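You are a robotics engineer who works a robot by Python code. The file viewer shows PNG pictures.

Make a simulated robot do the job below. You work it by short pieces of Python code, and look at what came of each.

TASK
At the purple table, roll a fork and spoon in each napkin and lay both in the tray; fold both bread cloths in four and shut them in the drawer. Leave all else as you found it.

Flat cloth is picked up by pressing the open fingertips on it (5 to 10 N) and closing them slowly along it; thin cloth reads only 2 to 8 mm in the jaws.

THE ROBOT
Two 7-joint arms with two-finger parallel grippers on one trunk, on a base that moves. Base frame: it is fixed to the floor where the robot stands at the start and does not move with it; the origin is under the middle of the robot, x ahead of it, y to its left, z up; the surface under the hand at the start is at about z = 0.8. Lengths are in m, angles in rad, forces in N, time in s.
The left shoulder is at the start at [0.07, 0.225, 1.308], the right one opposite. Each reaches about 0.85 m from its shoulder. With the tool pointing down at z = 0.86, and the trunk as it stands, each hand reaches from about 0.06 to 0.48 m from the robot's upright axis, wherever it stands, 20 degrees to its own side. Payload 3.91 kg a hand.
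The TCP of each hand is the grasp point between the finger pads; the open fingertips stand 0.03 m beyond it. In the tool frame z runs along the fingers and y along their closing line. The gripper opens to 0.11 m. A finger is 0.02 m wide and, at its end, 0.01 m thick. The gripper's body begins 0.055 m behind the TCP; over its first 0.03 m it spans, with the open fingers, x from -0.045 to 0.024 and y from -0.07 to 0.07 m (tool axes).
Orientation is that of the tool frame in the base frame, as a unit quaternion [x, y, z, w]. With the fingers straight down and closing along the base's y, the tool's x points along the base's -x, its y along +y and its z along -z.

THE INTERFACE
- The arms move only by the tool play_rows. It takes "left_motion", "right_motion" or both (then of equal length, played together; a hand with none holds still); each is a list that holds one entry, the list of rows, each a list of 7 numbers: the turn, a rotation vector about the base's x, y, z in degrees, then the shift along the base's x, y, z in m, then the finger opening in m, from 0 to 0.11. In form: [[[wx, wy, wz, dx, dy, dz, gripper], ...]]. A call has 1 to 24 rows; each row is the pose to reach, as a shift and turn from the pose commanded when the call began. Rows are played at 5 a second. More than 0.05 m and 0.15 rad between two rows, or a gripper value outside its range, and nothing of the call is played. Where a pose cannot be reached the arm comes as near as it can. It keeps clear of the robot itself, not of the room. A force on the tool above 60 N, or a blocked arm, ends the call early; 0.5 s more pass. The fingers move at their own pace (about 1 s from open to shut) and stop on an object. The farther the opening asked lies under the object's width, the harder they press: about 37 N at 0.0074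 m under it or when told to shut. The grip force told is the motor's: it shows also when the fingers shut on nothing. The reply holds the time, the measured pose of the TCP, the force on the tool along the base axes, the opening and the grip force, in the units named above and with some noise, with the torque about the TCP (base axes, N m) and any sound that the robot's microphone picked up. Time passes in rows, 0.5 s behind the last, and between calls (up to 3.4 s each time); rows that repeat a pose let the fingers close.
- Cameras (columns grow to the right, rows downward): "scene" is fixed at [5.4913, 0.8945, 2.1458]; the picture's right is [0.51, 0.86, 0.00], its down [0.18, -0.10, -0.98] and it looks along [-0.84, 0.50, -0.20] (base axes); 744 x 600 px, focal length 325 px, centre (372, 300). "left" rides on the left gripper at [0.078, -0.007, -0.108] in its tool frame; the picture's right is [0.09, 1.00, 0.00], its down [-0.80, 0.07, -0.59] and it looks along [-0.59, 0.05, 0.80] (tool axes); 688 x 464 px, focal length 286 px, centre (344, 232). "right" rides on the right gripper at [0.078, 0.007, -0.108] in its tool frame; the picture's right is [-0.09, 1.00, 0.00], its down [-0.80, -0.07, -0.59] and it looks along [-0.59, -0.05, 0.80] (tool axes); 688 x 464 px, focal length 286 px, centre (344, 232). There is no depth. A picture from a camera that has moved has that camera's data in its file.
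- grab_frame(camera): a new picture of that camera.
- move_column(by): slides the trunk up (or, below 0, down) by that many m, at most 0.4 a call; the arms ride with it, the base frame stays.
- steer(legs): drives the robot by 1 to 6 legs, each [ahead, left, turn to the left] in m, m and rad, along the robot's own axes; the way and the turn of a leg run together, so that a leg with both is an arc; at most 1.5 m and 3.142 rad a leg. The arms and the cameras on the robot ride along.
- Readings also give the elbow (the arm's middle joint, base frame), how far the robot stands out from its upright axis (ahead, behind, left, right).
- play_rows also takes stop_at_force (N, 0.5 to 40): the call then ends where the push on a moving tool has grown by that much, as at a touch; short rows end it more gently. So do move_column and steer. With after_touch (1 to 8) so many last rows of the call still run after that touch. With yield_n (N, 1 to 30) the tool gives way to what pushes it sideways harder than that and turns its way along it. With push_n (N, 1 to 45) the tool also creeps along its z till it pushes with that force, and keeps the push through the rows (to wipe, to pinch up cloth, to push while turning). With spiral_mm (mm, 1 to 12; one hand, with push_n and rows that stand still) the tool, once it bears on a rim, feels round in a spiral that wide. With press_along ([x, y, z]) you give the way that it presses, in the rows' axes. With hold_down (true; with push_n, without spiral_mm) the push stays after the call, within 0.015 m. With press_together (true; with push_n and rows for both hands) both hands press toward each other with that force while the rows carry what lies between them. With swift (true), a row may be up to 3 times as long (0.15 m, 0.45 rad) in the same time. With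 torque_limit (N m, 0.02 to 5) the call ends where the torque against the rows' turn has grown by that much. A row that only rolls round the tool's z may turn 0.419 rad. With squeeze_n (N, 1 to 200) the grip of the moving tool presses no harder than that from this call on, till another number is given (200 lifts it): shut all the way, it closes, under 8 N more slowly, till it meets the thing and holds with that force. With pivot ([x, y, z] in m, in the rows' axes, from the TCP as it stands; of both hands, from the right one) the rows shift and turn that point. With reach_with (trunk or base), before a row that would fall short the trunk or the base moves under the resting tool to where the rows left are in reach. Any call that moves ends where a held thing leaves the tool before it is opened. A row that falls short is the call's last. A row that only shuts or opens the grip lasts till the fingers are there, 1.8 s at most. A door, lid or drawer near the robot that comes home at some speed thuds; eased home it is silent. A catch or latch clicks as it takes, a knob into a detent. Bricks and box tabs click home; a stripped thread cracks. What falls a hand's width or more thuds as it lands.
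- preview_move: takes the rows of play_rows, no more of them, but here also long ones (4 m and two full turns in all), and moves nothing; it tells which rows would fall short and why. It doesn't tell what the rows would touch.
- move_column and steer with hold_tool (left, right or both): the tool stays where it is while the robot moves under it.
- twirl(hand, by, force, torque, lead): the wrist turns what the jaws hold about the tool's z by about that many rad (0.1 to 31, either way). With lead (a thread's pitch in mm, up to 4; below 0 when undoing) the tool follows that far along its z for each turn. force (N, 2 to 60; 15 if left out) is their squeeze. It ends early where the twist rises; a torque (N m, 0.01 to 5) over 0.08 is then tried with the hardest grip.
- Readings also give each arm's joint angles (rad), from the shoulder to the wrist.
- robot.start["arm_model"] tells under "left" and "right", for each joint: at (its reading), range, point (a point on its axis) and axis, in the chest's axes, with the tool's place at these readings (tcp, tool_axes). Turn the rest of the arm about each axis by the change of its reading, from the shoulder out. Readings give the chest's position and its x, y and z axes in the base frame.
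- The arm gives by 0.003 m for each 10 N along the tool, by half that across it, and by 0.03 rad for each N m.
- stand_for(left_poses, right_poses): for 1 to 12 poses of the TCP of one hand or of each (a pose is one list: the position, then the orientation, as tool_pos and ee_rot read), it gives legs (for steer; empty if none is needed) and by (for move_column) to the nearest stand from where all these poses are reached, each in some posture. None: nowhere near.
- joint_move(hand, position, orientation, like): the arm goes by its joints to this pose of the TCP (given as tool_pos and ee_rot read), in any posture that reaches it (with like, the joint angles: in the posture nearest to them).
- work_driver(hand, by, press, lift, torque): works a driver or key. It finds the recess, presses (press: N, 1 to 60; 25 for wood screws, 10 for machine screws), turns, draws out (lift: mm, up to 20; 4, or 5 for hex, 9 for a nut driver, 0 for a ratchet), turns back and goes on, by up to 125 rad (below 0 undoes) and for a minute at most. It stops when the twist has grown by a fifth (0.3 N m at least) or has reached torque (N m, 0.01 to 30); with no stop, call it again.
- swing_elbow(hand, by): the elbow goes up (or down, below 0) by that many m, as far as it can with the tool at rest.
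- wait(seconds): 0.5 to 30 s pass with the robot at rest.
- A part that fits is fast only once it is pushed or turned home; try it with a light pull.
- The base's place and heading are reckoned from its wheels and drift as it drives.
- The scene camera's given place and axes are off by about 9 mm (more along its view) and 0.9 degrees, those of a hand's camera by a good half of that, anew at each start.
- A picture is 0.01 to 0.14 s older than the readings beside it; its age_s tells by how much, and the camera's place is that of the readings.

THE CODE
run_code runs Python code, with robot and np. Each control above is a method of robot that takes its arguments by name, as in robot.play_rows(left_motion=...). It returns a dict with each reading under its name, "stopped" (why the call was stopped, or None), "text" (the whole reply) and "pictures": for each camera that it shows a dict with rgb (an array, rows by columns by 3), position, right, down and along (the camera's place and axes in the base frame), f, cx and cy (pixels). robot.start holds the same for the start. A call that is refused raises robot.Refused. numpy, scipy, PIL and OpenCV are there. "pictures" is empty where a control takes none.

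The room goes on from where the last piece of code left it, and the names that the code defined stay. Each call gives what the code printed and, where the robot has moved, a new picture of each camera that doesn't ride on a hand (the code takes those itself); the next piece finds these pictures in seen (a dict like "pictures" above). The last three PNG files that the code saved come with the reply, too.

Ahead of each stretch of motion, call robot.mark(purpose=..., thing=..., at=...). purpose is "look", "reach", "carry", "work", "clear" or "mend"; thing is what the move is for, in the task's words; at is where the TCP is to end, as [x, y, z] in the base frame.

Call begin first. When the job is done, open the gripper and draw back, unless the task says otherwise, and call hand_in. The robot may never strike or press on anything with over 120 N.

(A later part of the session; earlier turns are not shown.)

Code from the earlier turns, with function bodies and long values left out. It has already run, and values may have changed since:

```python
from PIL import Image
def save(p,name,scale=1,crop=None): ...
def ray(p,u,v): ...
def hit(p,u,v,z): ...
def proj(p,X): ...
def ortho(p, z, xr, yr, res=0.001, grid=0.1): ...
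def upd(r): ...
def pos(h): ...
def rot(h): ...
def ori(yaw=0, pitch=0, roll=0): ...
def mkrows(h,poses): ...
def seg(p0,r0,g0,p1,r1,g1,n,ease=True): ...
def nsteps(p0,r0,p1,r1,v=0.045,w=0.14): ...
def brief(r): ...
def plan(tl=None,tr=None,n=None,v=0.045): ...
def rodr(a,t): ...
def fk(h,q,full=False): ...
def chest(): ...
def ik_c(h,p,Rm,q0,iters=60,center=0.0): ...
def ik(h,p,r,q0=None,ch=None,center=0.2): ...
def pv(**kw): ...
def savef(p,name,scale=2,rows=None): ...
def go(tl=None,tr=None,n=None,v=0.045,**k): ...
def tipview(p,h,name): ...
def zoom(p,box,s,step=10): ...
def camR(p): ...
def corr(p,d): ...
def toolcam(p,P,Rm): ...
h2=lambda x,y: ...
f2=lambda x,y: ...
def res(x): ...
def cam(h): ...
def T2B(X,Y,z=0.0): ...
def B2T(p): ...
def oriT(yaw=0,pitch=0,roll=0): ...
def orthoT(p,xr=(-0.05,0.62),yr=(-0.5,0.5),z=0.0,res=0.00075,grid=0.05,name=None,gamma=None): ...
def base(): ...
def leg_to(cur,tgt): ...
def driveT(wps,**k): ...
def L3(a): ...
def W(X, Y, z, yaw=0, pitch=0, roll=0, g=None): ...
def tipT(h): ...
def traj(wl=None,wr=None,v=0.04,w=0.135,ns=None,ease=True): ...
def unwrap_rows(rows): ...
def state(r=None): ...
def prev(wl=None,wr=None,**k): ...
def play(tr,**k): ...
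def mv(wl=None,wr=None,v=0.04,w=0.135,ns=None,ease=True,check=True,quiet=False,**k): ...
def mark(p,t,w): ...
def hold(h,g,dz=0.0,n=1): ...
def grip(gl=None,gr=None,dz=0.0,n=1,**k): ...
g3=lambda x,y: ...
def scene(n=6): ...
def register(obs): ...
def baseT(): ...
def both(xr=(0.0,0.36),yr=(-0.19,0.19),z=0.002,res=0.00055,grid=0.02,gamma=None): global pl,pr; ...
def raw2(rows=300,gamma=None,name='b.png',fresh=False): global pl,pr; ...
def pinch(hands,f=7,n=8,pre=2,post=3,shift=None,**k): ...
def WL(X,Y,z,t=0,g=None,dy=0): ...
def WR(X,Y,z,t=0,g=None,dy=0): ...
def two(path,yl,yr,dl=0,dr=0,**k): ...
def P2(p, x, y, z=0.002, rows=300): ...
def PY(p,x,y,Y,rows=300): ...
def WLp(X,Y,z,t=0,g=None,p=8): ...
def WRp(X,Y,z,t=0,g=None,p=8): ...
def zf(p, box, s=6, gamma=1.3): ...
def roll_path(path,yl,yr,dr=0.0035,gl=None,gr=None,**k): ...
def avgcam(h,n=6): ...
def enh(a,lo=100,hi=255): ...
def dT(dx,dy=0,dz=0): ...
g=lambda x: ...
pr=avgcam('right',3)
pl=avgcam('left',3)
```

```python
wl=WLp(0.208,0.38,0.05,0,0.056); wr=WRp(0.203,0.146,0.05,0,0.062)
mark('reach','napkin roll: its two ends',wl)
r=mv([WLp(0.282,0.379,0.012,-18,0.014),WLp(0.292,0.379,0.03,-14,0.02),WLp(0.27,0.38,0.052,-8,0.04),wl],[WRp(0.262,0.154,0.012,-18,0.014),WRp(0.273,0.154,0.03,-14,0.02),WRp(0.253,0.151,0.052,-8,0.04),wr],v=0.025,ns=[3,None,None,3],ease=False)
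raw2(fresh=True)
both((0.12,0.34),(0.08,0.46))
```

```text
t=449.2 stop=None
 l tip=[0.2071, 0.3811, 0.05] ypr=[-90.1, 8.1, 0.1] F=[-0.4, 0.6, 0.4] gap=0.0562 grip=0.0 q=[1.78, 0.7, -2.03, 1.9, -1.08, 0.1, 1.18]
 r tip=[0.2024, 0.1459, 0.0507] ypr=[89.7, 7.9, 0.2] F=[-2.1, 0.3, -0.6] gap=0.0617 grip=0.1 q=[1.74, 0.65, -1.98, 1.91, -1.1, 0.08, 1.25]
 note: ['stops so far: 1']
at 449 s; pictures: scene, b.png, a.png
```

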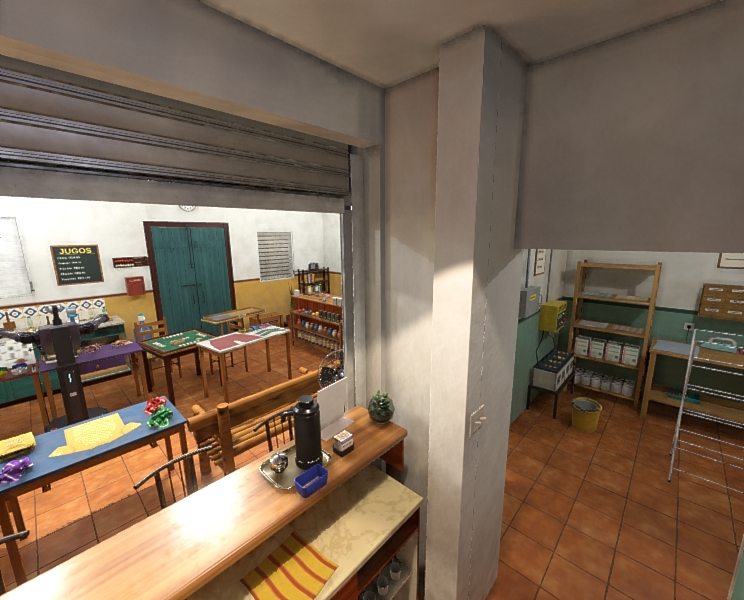

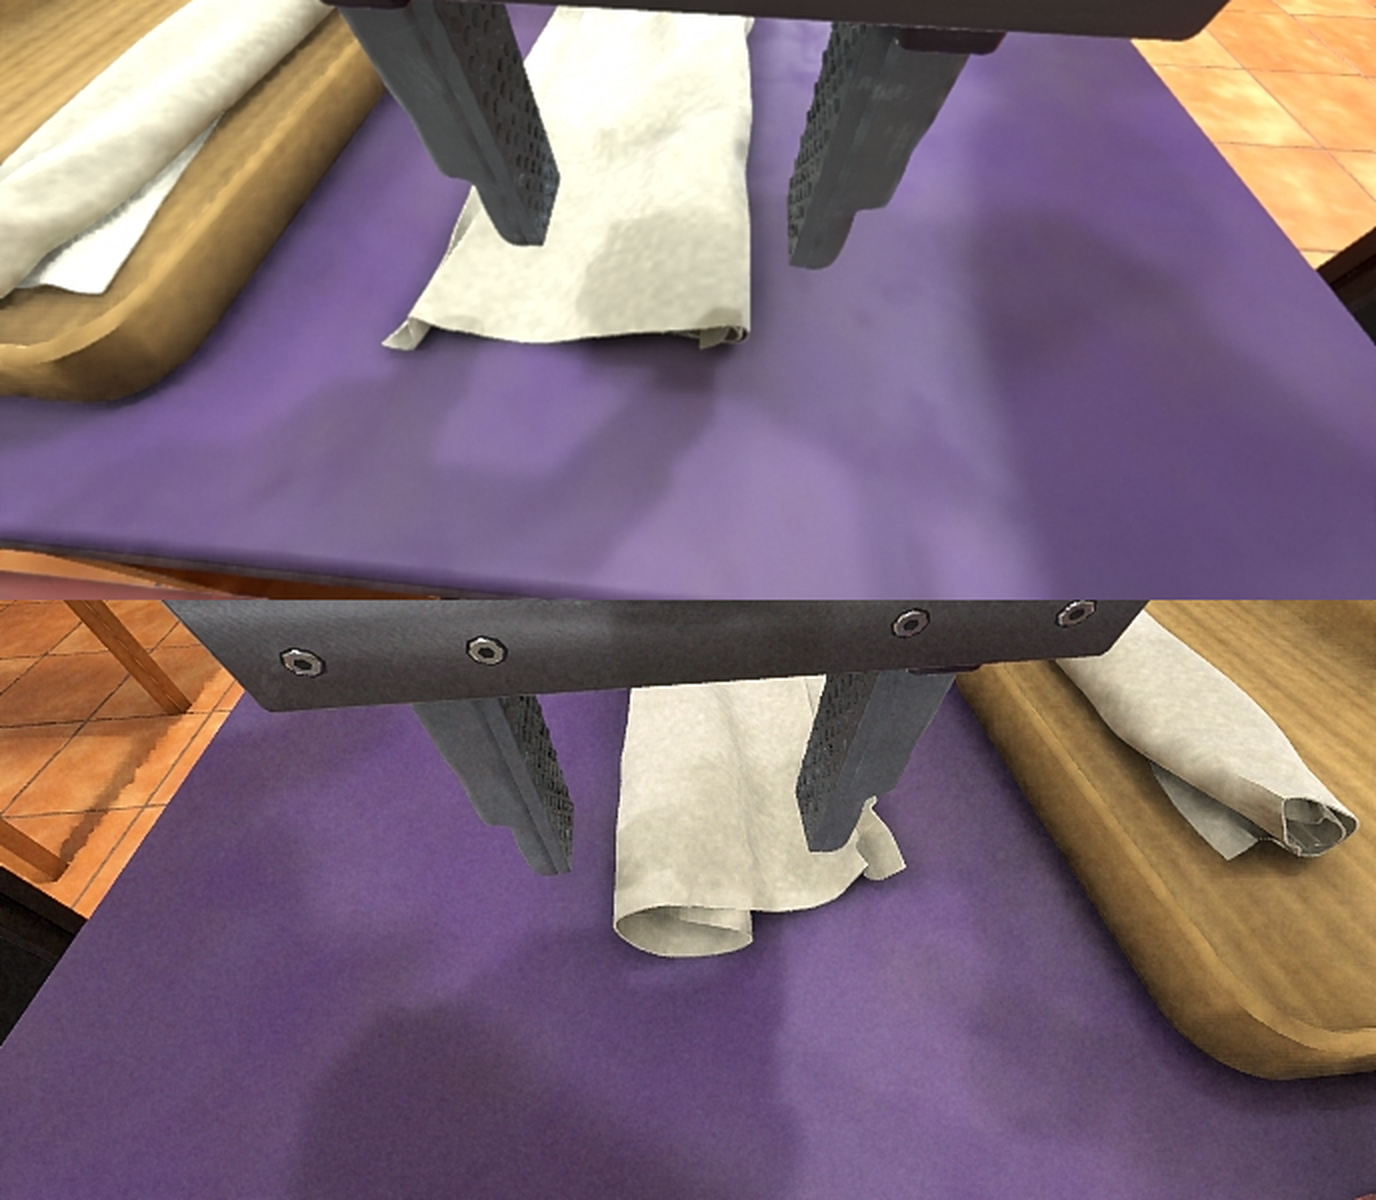

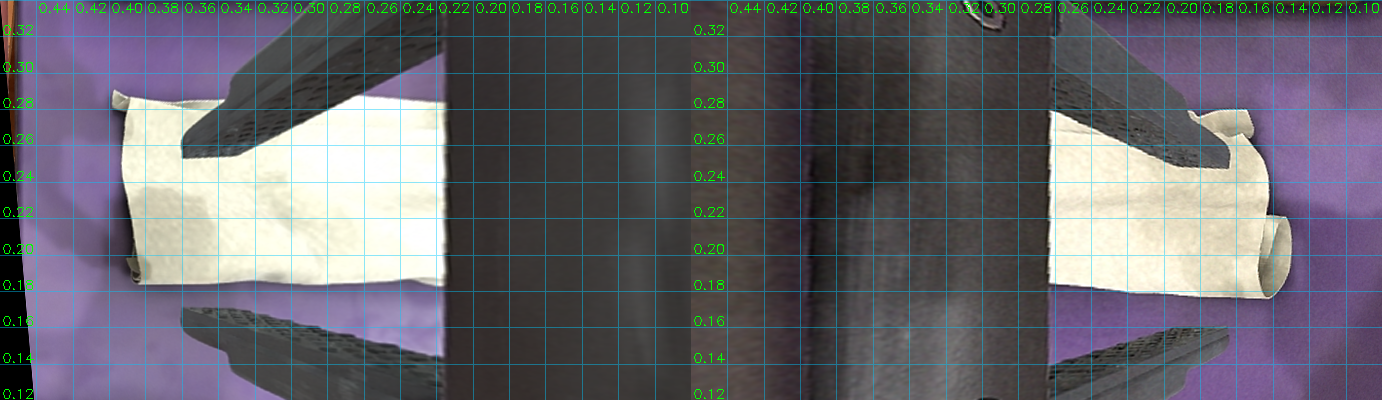

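```python
r=mv([WLp(0.205,0.375,0.02,0,0.055),WLp(0.205,0.375,0.0032,0,0.055)],[WRp(0.2,0.151,0.02,0,0.058),WRp(0.2,0.151,0.0032,0,0.058)],v=0.02)
r=mv([WLp(0.21,0.375,0.003,0,0.0)]*2,[WRp(0.206,0.151,0.003,0,0.0)]*2,ns=[8,3],ease=False,squeeze_n=25)
raw2(fresh=True,name='a.png')
if min(r['left_finger_gap'],r['right_finger_gap'])>0.0025:
    mark('carry','napkin roll to the tray',WLp(0.495,0.378,0.014,14))
    r=mv([WLp(0.212,0.376,0.025),WLp(0.24,0.377,0.065)],[WRp(0.21,0.15,0.025),WRp(0.24,0.15,0.065)],v=0.012)
raw2(fresh=True)
```

```text
t=451.2 stop=None
 l tip=[0.2061, 0.3749, 0.0035] ypr=[-90.1, 8.1, 0.1] F=[-1.4, 3.7, 0.1] gap=0.0562 grip=0.0 q=[1.69, 0.65, -2.08, 1.84, -0.99, 0.03, 1.16]
 r tip=[0.1999, 0.1507, 0.0035] ypr=[90.2, 8.2, 0.1] F=[-1.1, -0.8, 0.1] gap=0.0578 grip=0.1 q=[1.66, 0.61, -2.04, 1.85, -1.01, 0.0, 1.21]
 note: ['stops so far: 1']
t=455.8 stop=None
 l tip=[0.2102, 0.3747, 0.0042] ypr=[-90.1, 8.0, 0.2] F=[-0.8, 0.1, 3.9] gap=0.0042 grip=23.3 q=[1.69, 0.64, -2.08, 1.83, -1.0, 0.04, 1.15]
 r tip=[0.2064, 0.1511, 0.0031] ypr=[90.1, 7.8, 0.3] F=[1.3, -2.8, 0.9] gap=0.0036 grip=22.9 q=[1.66, 0.59, -2.04, 1.82, -1.02, 0.02, 1.21]
 note: ['stops so far: 1']
t=457.7 stop=None
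 l tip=[0.2394, 0.3772, 0.0639] ypr=[-90.0, 7.9, -0.2] F=[-2.6, 4.7, 1.2] gap=0.0042 grip=22.8 q=[1.8, 0.63, -2.03, 1.78, -1.1, 0.18, 1.14]
 r tip=[0.2397, 0.1503, 0.0647] ypr=[90.1, 7.9, -0.4] F=[-0.2, -3.4, -1.4] gap=0.0036 grip=22.1 q=[1.77, 0.59, -1.98, 1.78, -1.11, 0.15, 1.19]
 note: ['stops so far: 1']
at 458 s; pictures: scene, a.png, b.png
```

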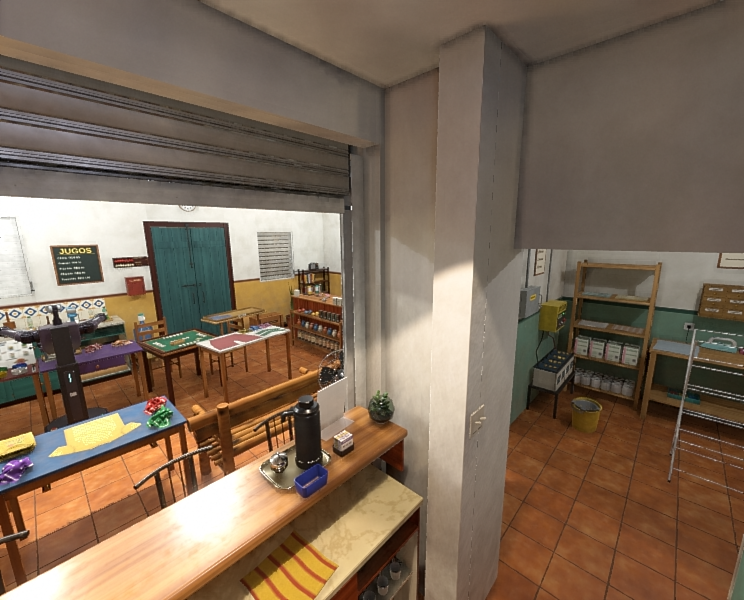

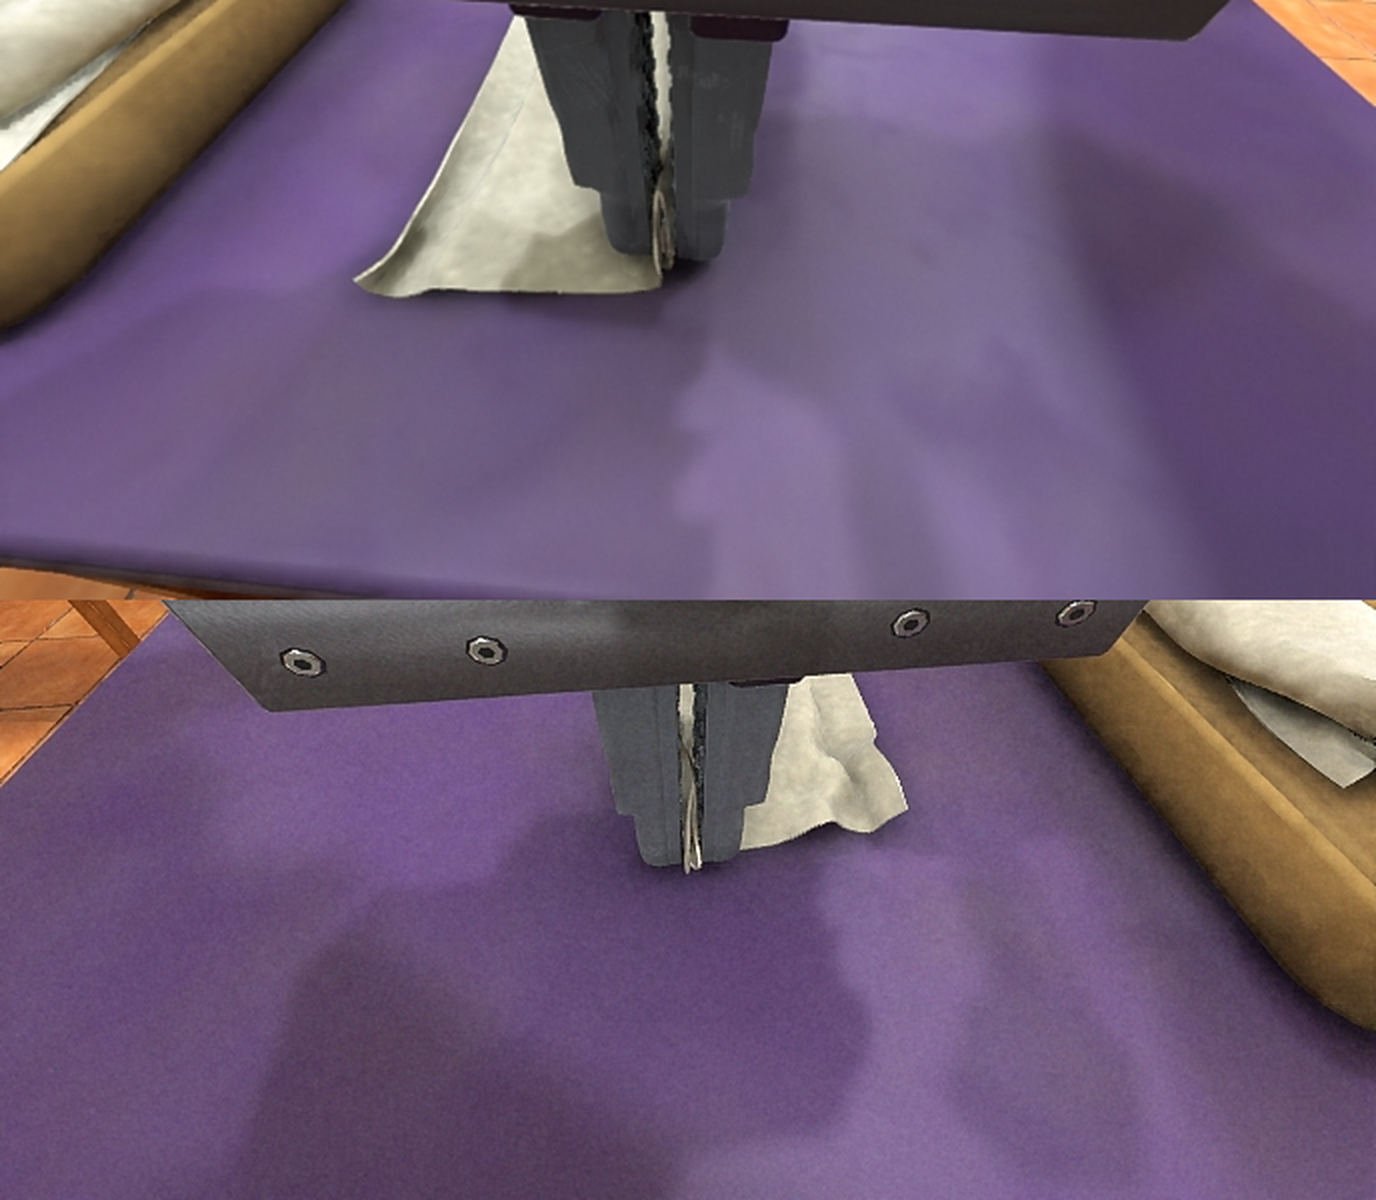

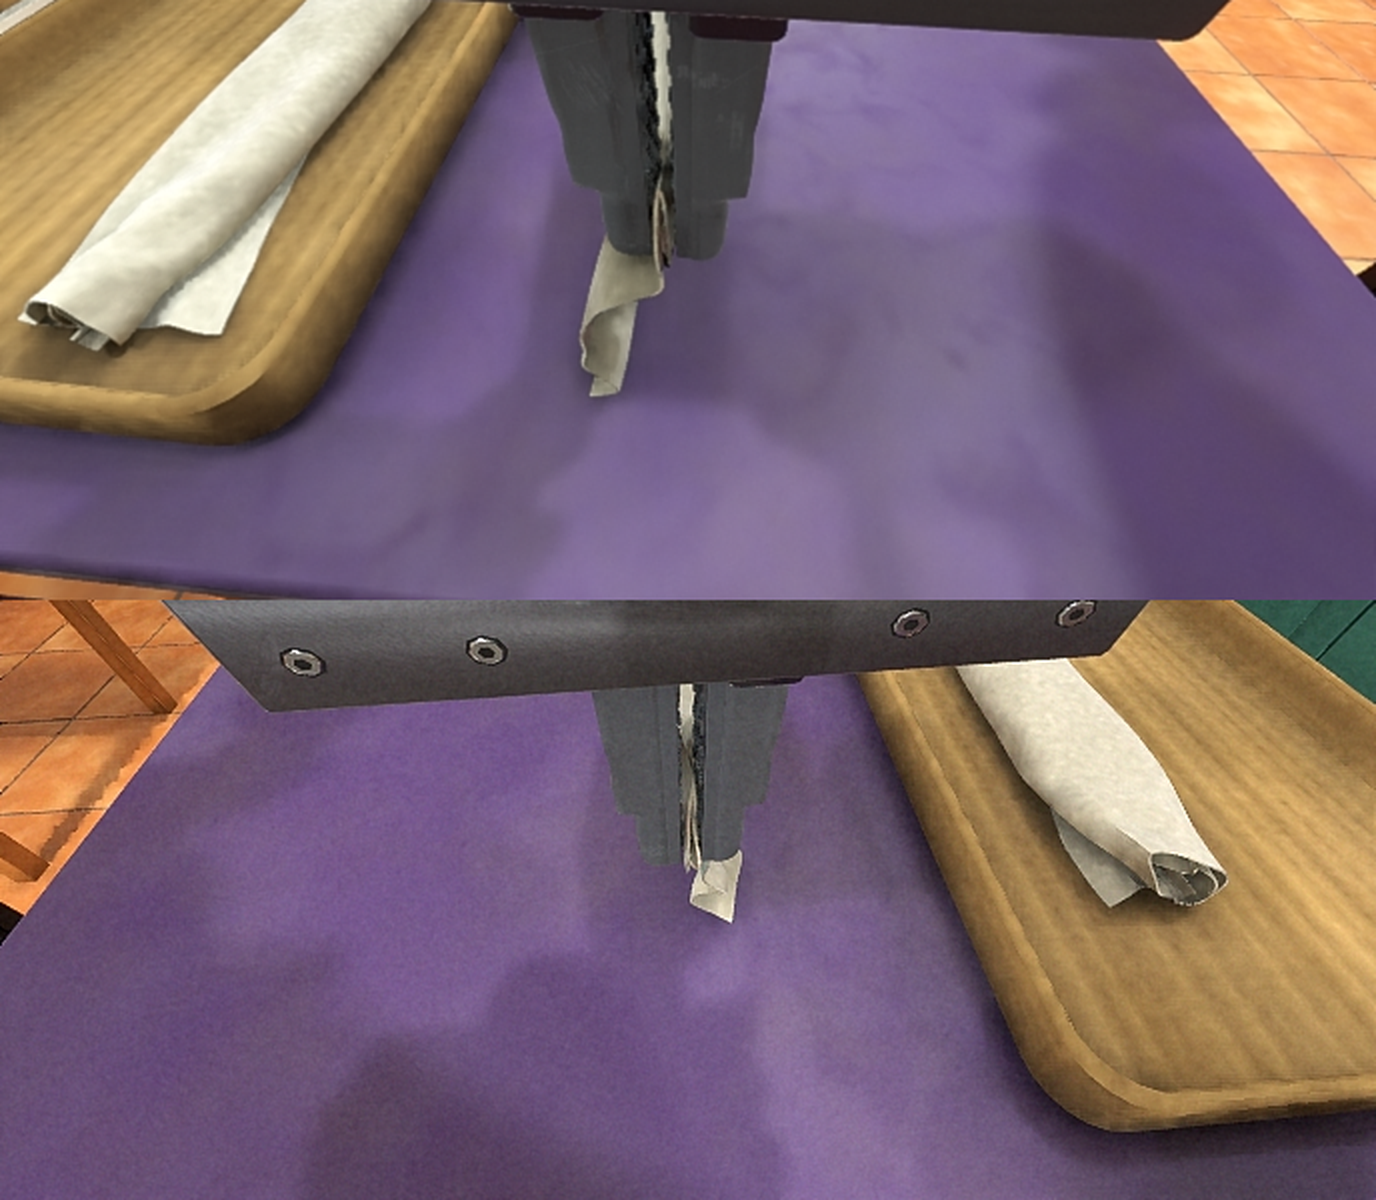

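```python
print(P2(pl,22,318,0.008),P2(pl,222,333,0.006),P2(pr,1226,878,0.015),P2(pr,1108,905,0.006),P2(pr,1170,780,0.02))
P=[(0.31,0.066,2),(0.36,0.064,5),(0.42,0.062,9),(0.465,0.052,12)]
P2_=[(0.479,0.032,12),(0.476,0.014,12)]
print(prev([WLp(x,0.380,z,t) for x,z,t in P+P2_],[WRp(x,0.153,z,t) for x,z,t in P+P2_]))
r=mv([WLp(x,0.380,z,t) for x,z,t in P],[WRp(x,0.153,z,t) for x,z,t in P],v=0.016)
raw2(fresh=True)
```

```text
[0.4416 0.3925 0.008 ] [0.3788 0.3908 0.006 ] [0.4292 0.1467 0.015 ] [0.3893 0.1446 0.006 ] [0.4339 0.1872 0.02  ]
(8, 'every row is in reach')
t=463.7 stop=None
 l tip=[0.4646, 0.3793, 0.0512] ypr=[-91.5, 7.9, 12.1] F=[-3.7, 5.7, 1.4] gap=0.0042 grip=22.9 q=[1.65, 0.18, -2.14, 0.78, -0.94, 0.41, 0.76]
 r tip=[0.4653, 0.1527, 0.0517] ypr=[91.6, 8.0, -11.8] F=[-0.4, -2.9, -1.6] gap=0.0036 grip=22.6 q=[1.64, 0.13, -2.12, 0.75, -0.96, 0.4, 0.78]
 note: ['stops so far: 1']
at 464 s; pictures: scene, b.png
```

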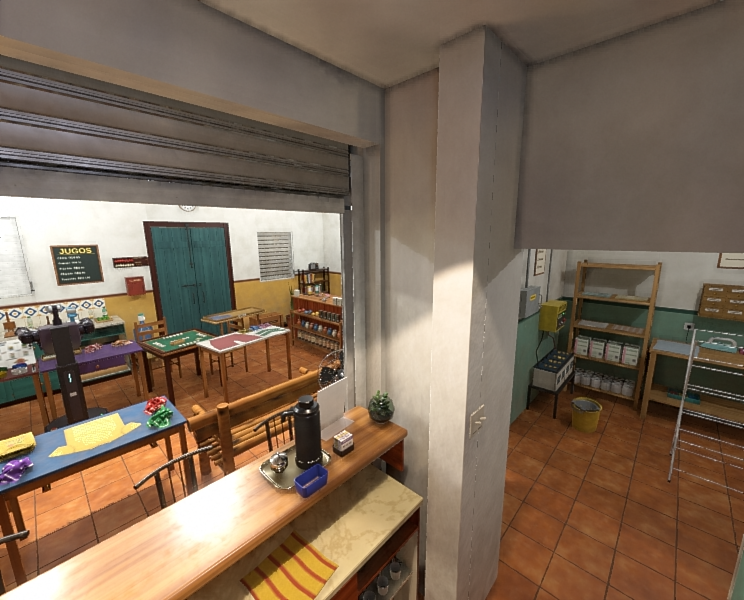

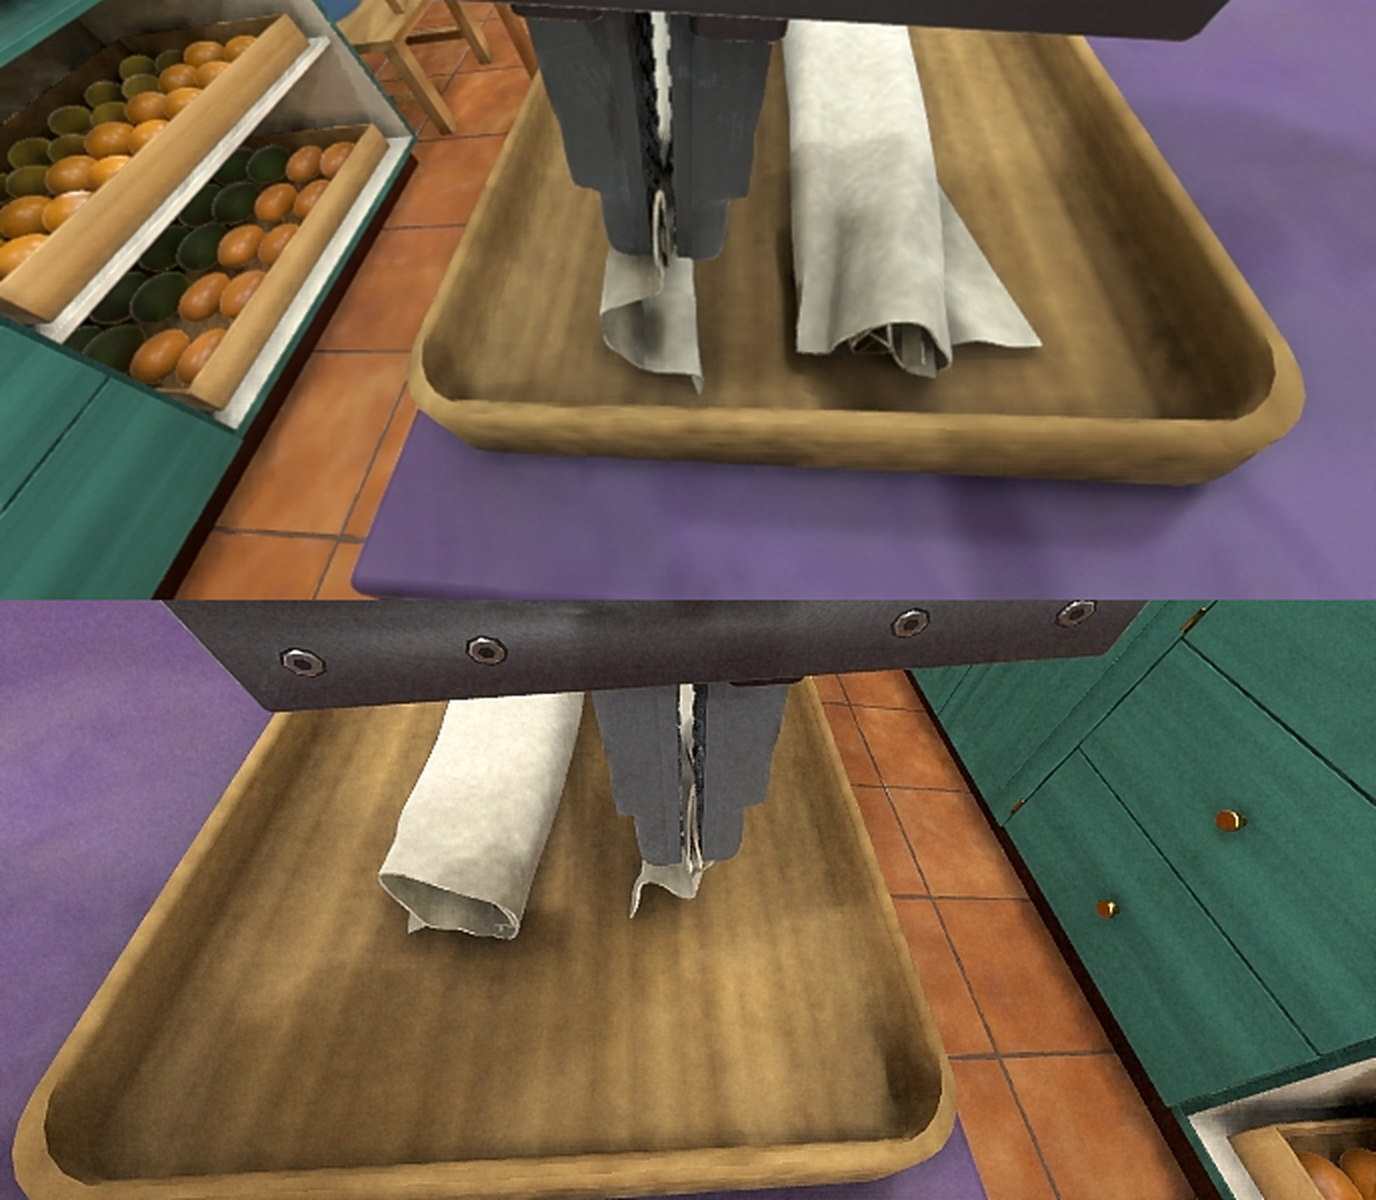

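```python
P=[(0.478,0.036,12),(0.487,0.022,12),(0.489,0.0145,12)]
r=mv([WLp(x,0.380,z,t) for x,z,t in P],[WRp(x,0.153,z,t) for x,z,t in P],v=0.008)
raw2(fresh=True)
```

```text
t=465.8 stop=None
 l tip=[0.492, 0.3805, 0.016] ypr=[-91.2, 7.1, 12.3] F=[-0.7, 4.3, 3.9] gap=0.0042 grip=22.4 q=[1.48, -0.06, -2.35, 0.32, -0.85, 0.65, 0.74]
 r tip=[0.4903, 0.1536, 0.0139] ypr=[91.3, 7.8, -12.0] F=[-0.3, -0.6, 0.7] gap=0.0036 grip=22.1 q=[1.47, -0.11, -2.37, 0.28, -0.84, 0.67, 0.79]
 note: ['stops so far: 1']
at 467 s; pictures: scene, b.png
```

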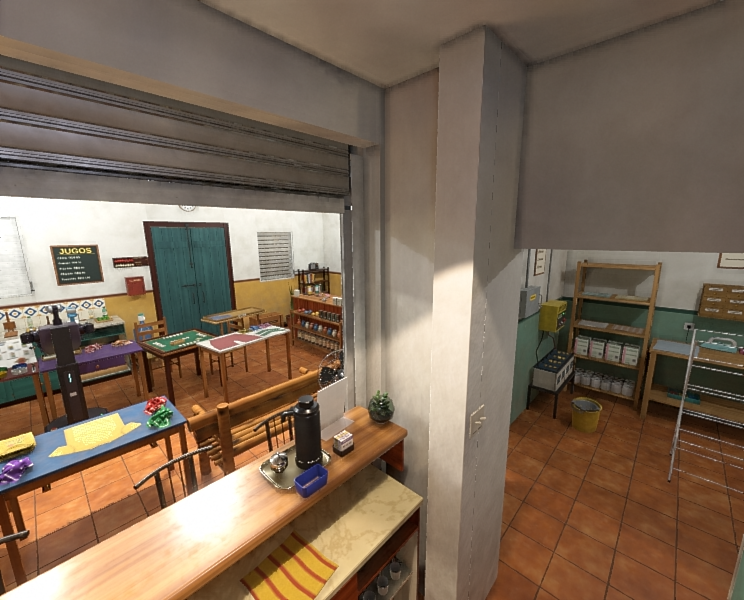

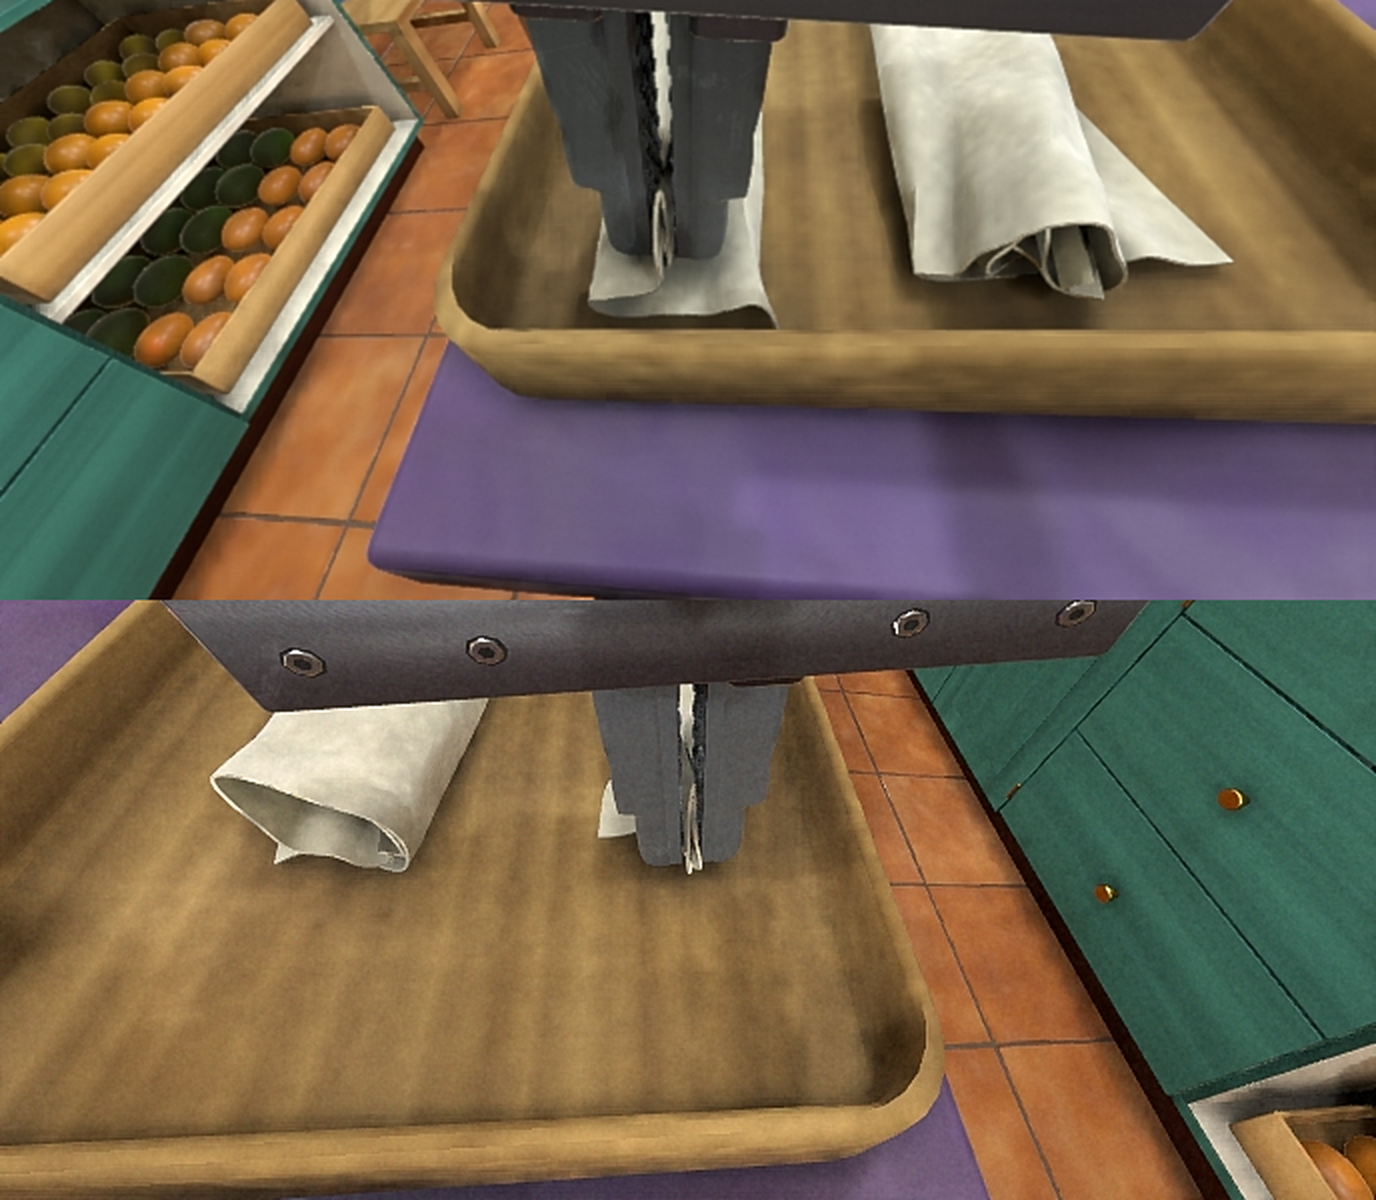

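```python
mark('clear','napkin roll',WLp(0.44,0.385,0.09,8))
r=mv([WLp(0.49,0.380,0.019,12,0.02),WLp(0.486,0.382,0.035,12,0.028),WLp(0.45,0.38,0.085,10,0.09)],[WRp(0.489,0.153,0.017,12,0.02),WRp(0.485,0.151,0.035,12,0.028),WRp(0.45,0.15,0.085,10,0.09)],v=0.02,ns=[3,2,4],ease=False)
pr=avgcam('right',3); pl=avgcam('left',3)
raw2()
Image.fromarray(np.hstack([orthoT(p,(0.3,0.57),(0.08,0.46),0.012,0.00055,0.02) for p in (pl,pr)])).save('a.png')
```

```text
t=469.4 stop=None
 l tip=[0.4476, 0.3811, 0.0833] ypr=[-91.9, 8.4, 10.1] F=[-1.8, -0.8, 2.4] gap=0.0895 grip=0.1 q=[1.71, 0.24, -2.06, 0.88, -1.04, 0.39, 0.73]
 r tip=[0.4486, 0.1491, 0.0858] ypr=[91.7, 8.0, -10.5] F=[-0.8, -0.8, -0.7] gap=0.0897 grip=0.1 q=[1.7, 0.2, -2.03, 0.87, -1.06, 0.35, 0.77]
 note: ['stops so far: 1']
at 469 s; pictures: scene, b.png, a.png
```

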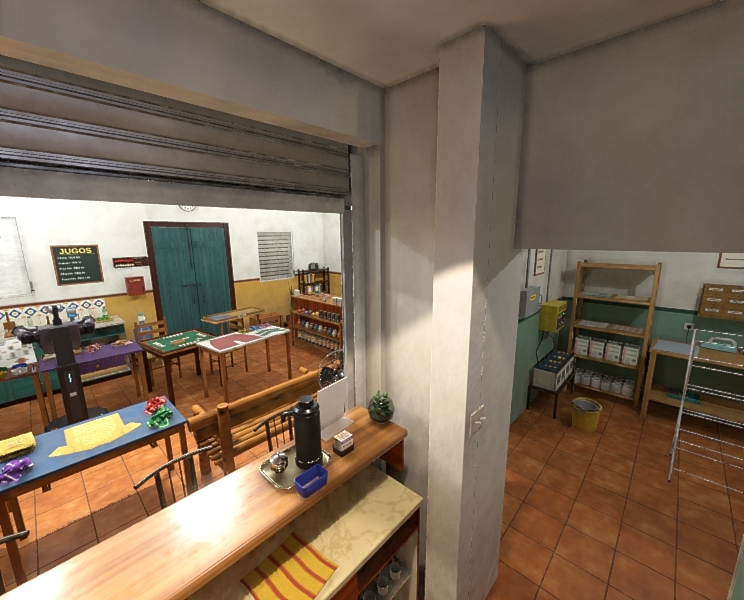

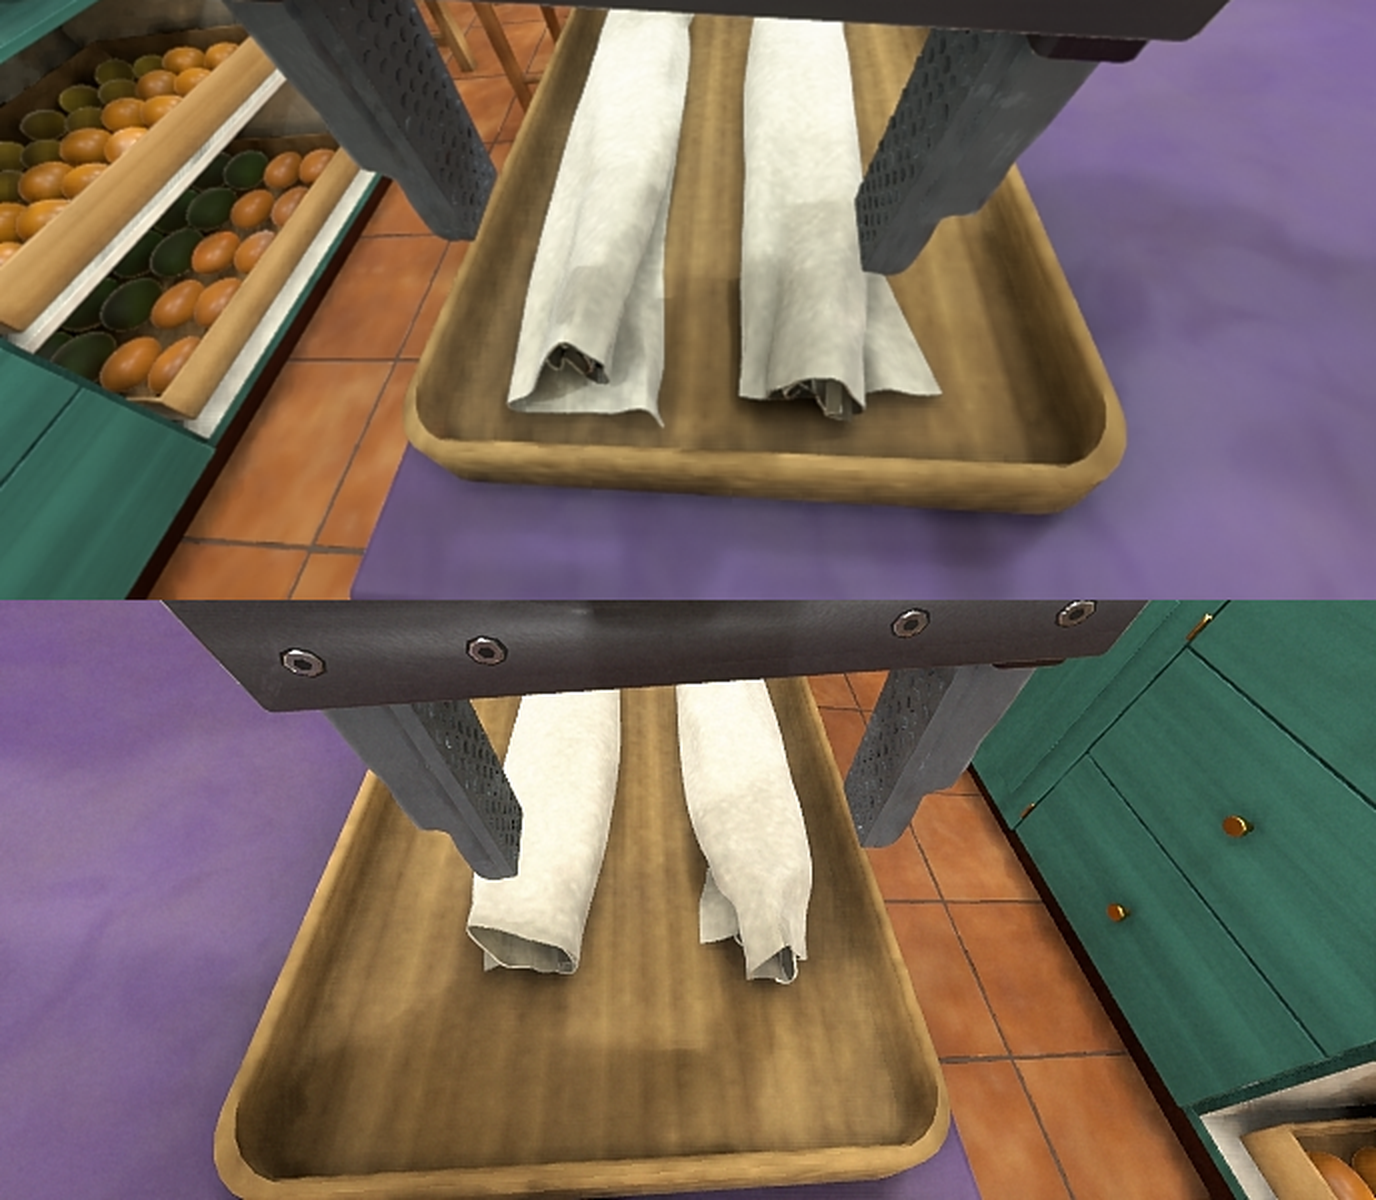

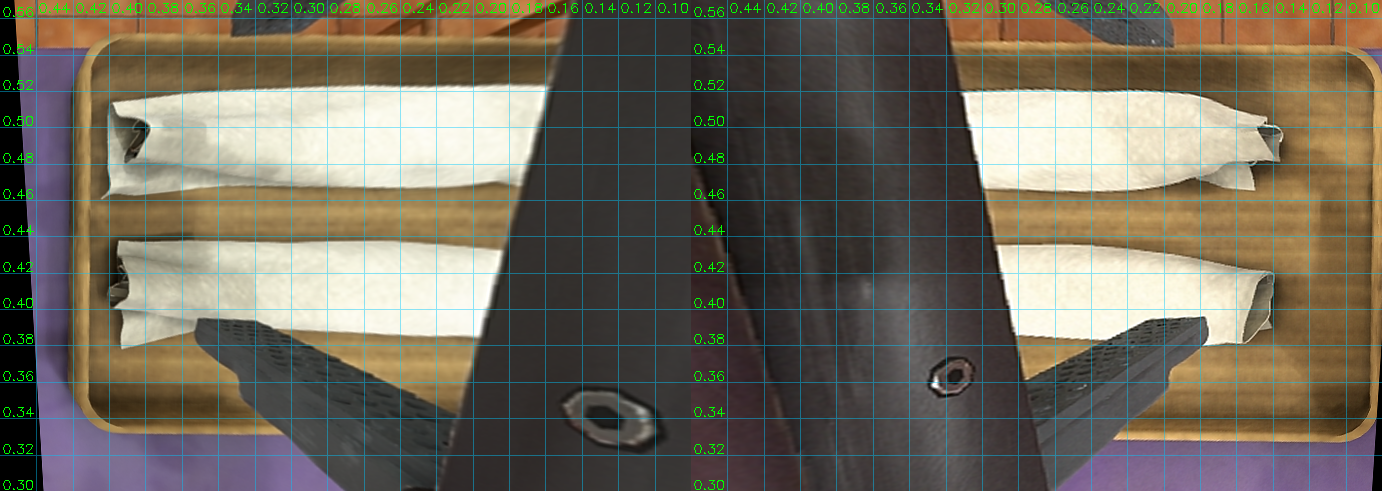

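```python
robot.mark(purpose='reach',thing='red-striped bread cloth',at=L3(T2B(0.39,-0.04,0.1)))
r=mv([WLp(0.39,0.375,0.18,0,0.11,p=4)],[WRp(0.39,0.13,0.18,0,0.11,p=4)],v=0.035,quiet=True)
r=driveT([(-0.235,-0.08,0)])
state()
raw2(fresh=True)
both((0.0,0.58),(-0.47,0.15),z=0.01,res=0.0009,grid=0.05)
```

```text
legs [[-0.001, -0.328, -0.006]]
t=474.3 stop=None
 l p=[0.5069, -0.2173, 1.0101] F=[-0.1, 1.5, 0.3] gap=0.1075 grip=0.1 elbow=[0.811, -0.272, 1.301]
 r p=[0.4374, 0.0211, 1.0097] F=[0.3, -0.7, -1.3] gap=0.1077 grip=0.0 elbow=[0.663, 0.2321, 1.304]
baseT [-0.235 -0.078] -0.2
t=474.3 stop=None
 l tip=[0.3904, 0.0462, 0.1807] ypr=[-90.2, 4.2, -0.3] F=[-0.1, 1.5, 0.3] gap=0.1075 grip=0.1 q=[1.95, 0.18, -2.14, 0.96, -1.31, 0.64, 0.77]
 r tip=[0.3894, -0.1979, 0.1803] ypr=[89.8, 3.9, 0.0] F=[0.3, -0.7, -1.3] gap=0.1077 grip=0.0 q=[1.96, 0.19, -2.16, 0.99, -1.29, 0.64, 0.79]
 note: ['stops so far: 1']
at 474 s; pictures: scene, b.png, a.png
```

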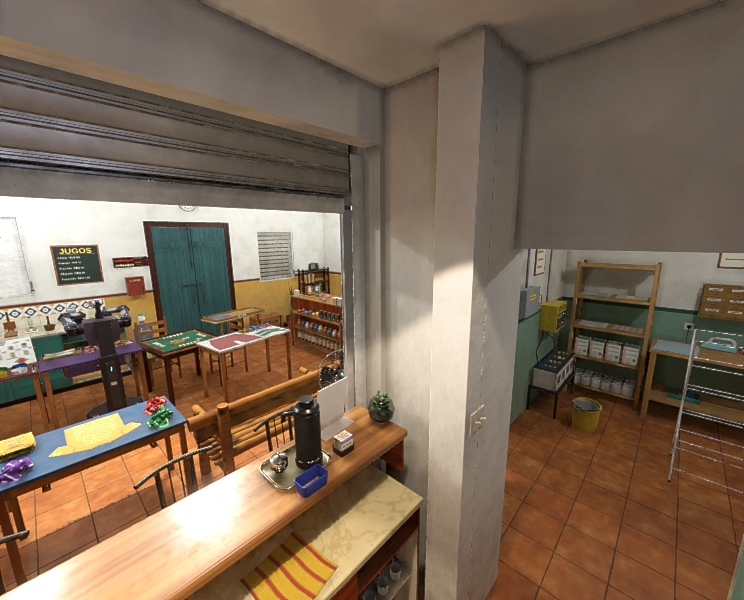

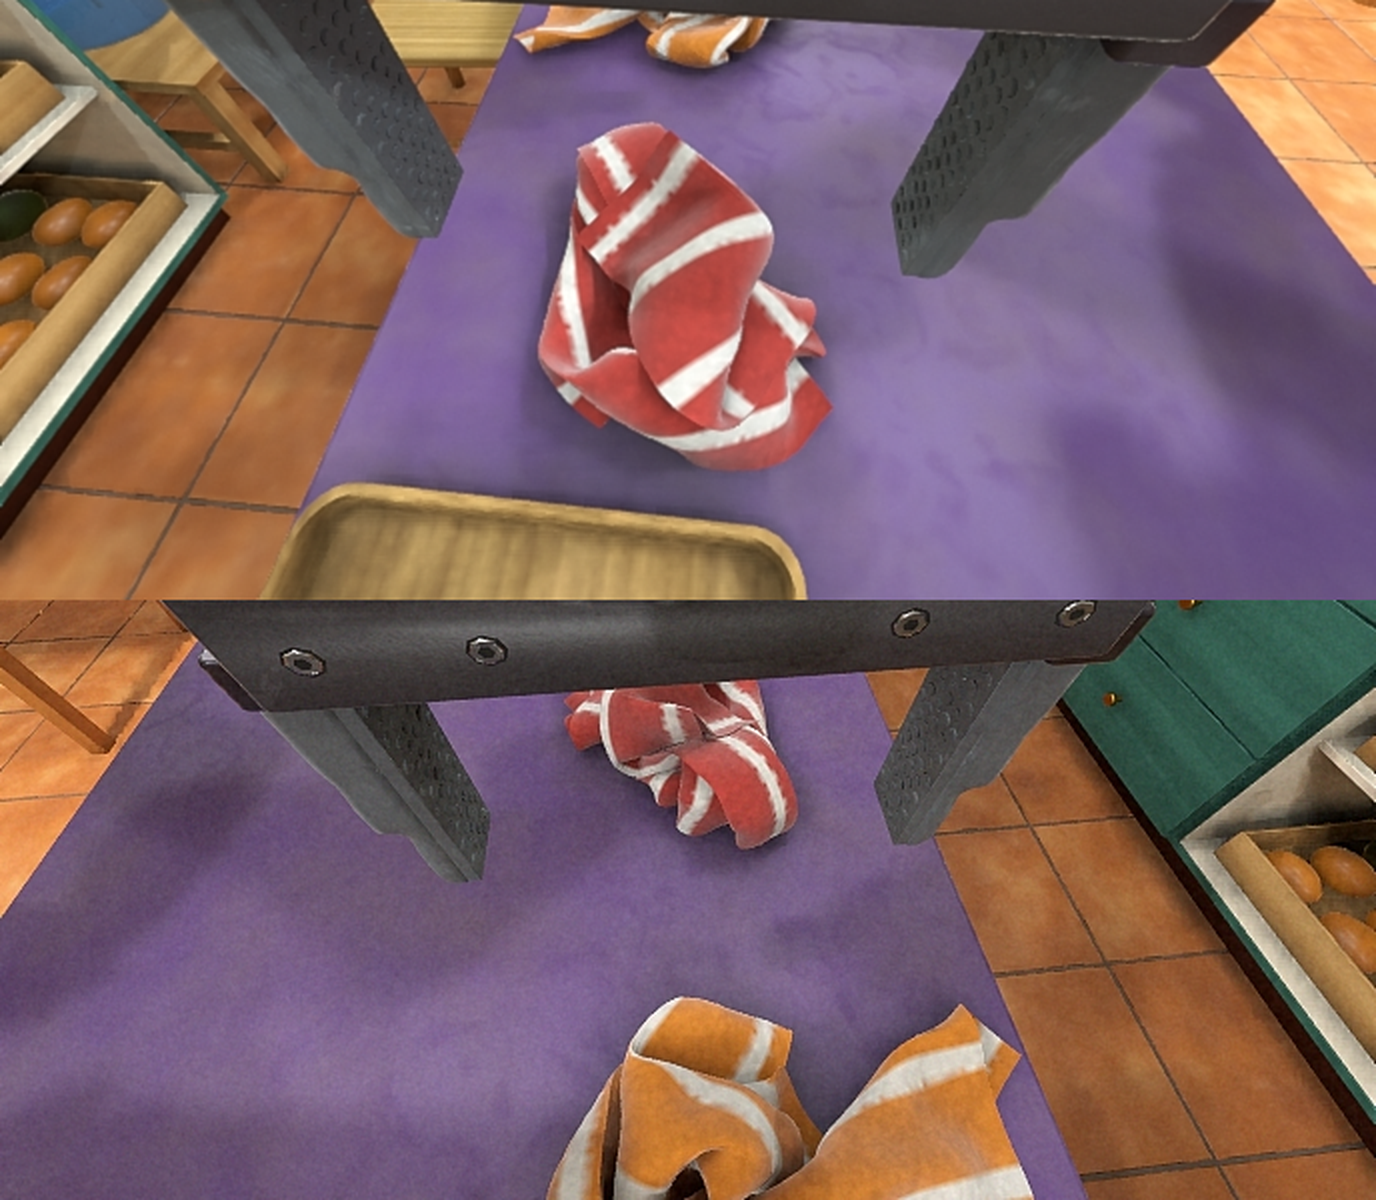

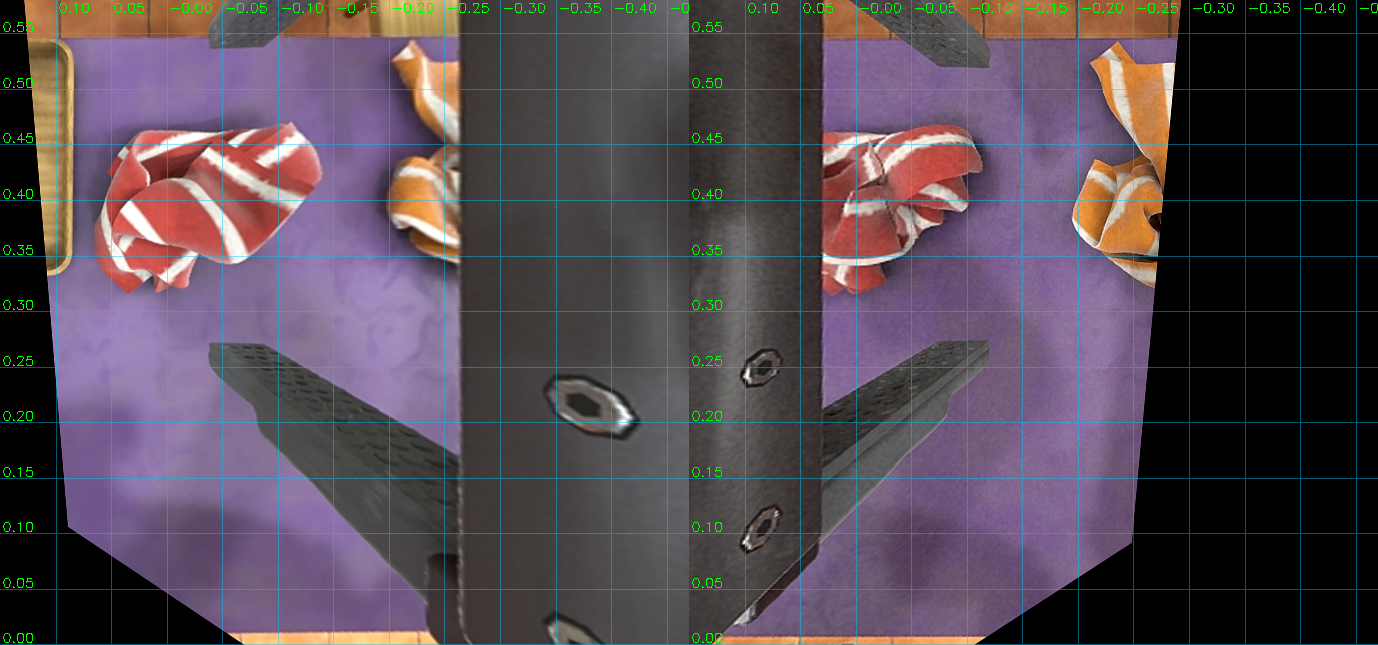

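```python
pr=avgcam('right',6); pl=avgcam('left',6)
RL0,RR0=pl,pr
Image.fromarray(zf(pl,(510,100,860,490),7,1.0)).save('a.png')
Image.fromarray(zf(pr,(540,60,830,270),9,0.85)).save('b.png')
```

```text
at 474 s; pictures: a.png, b.png
```

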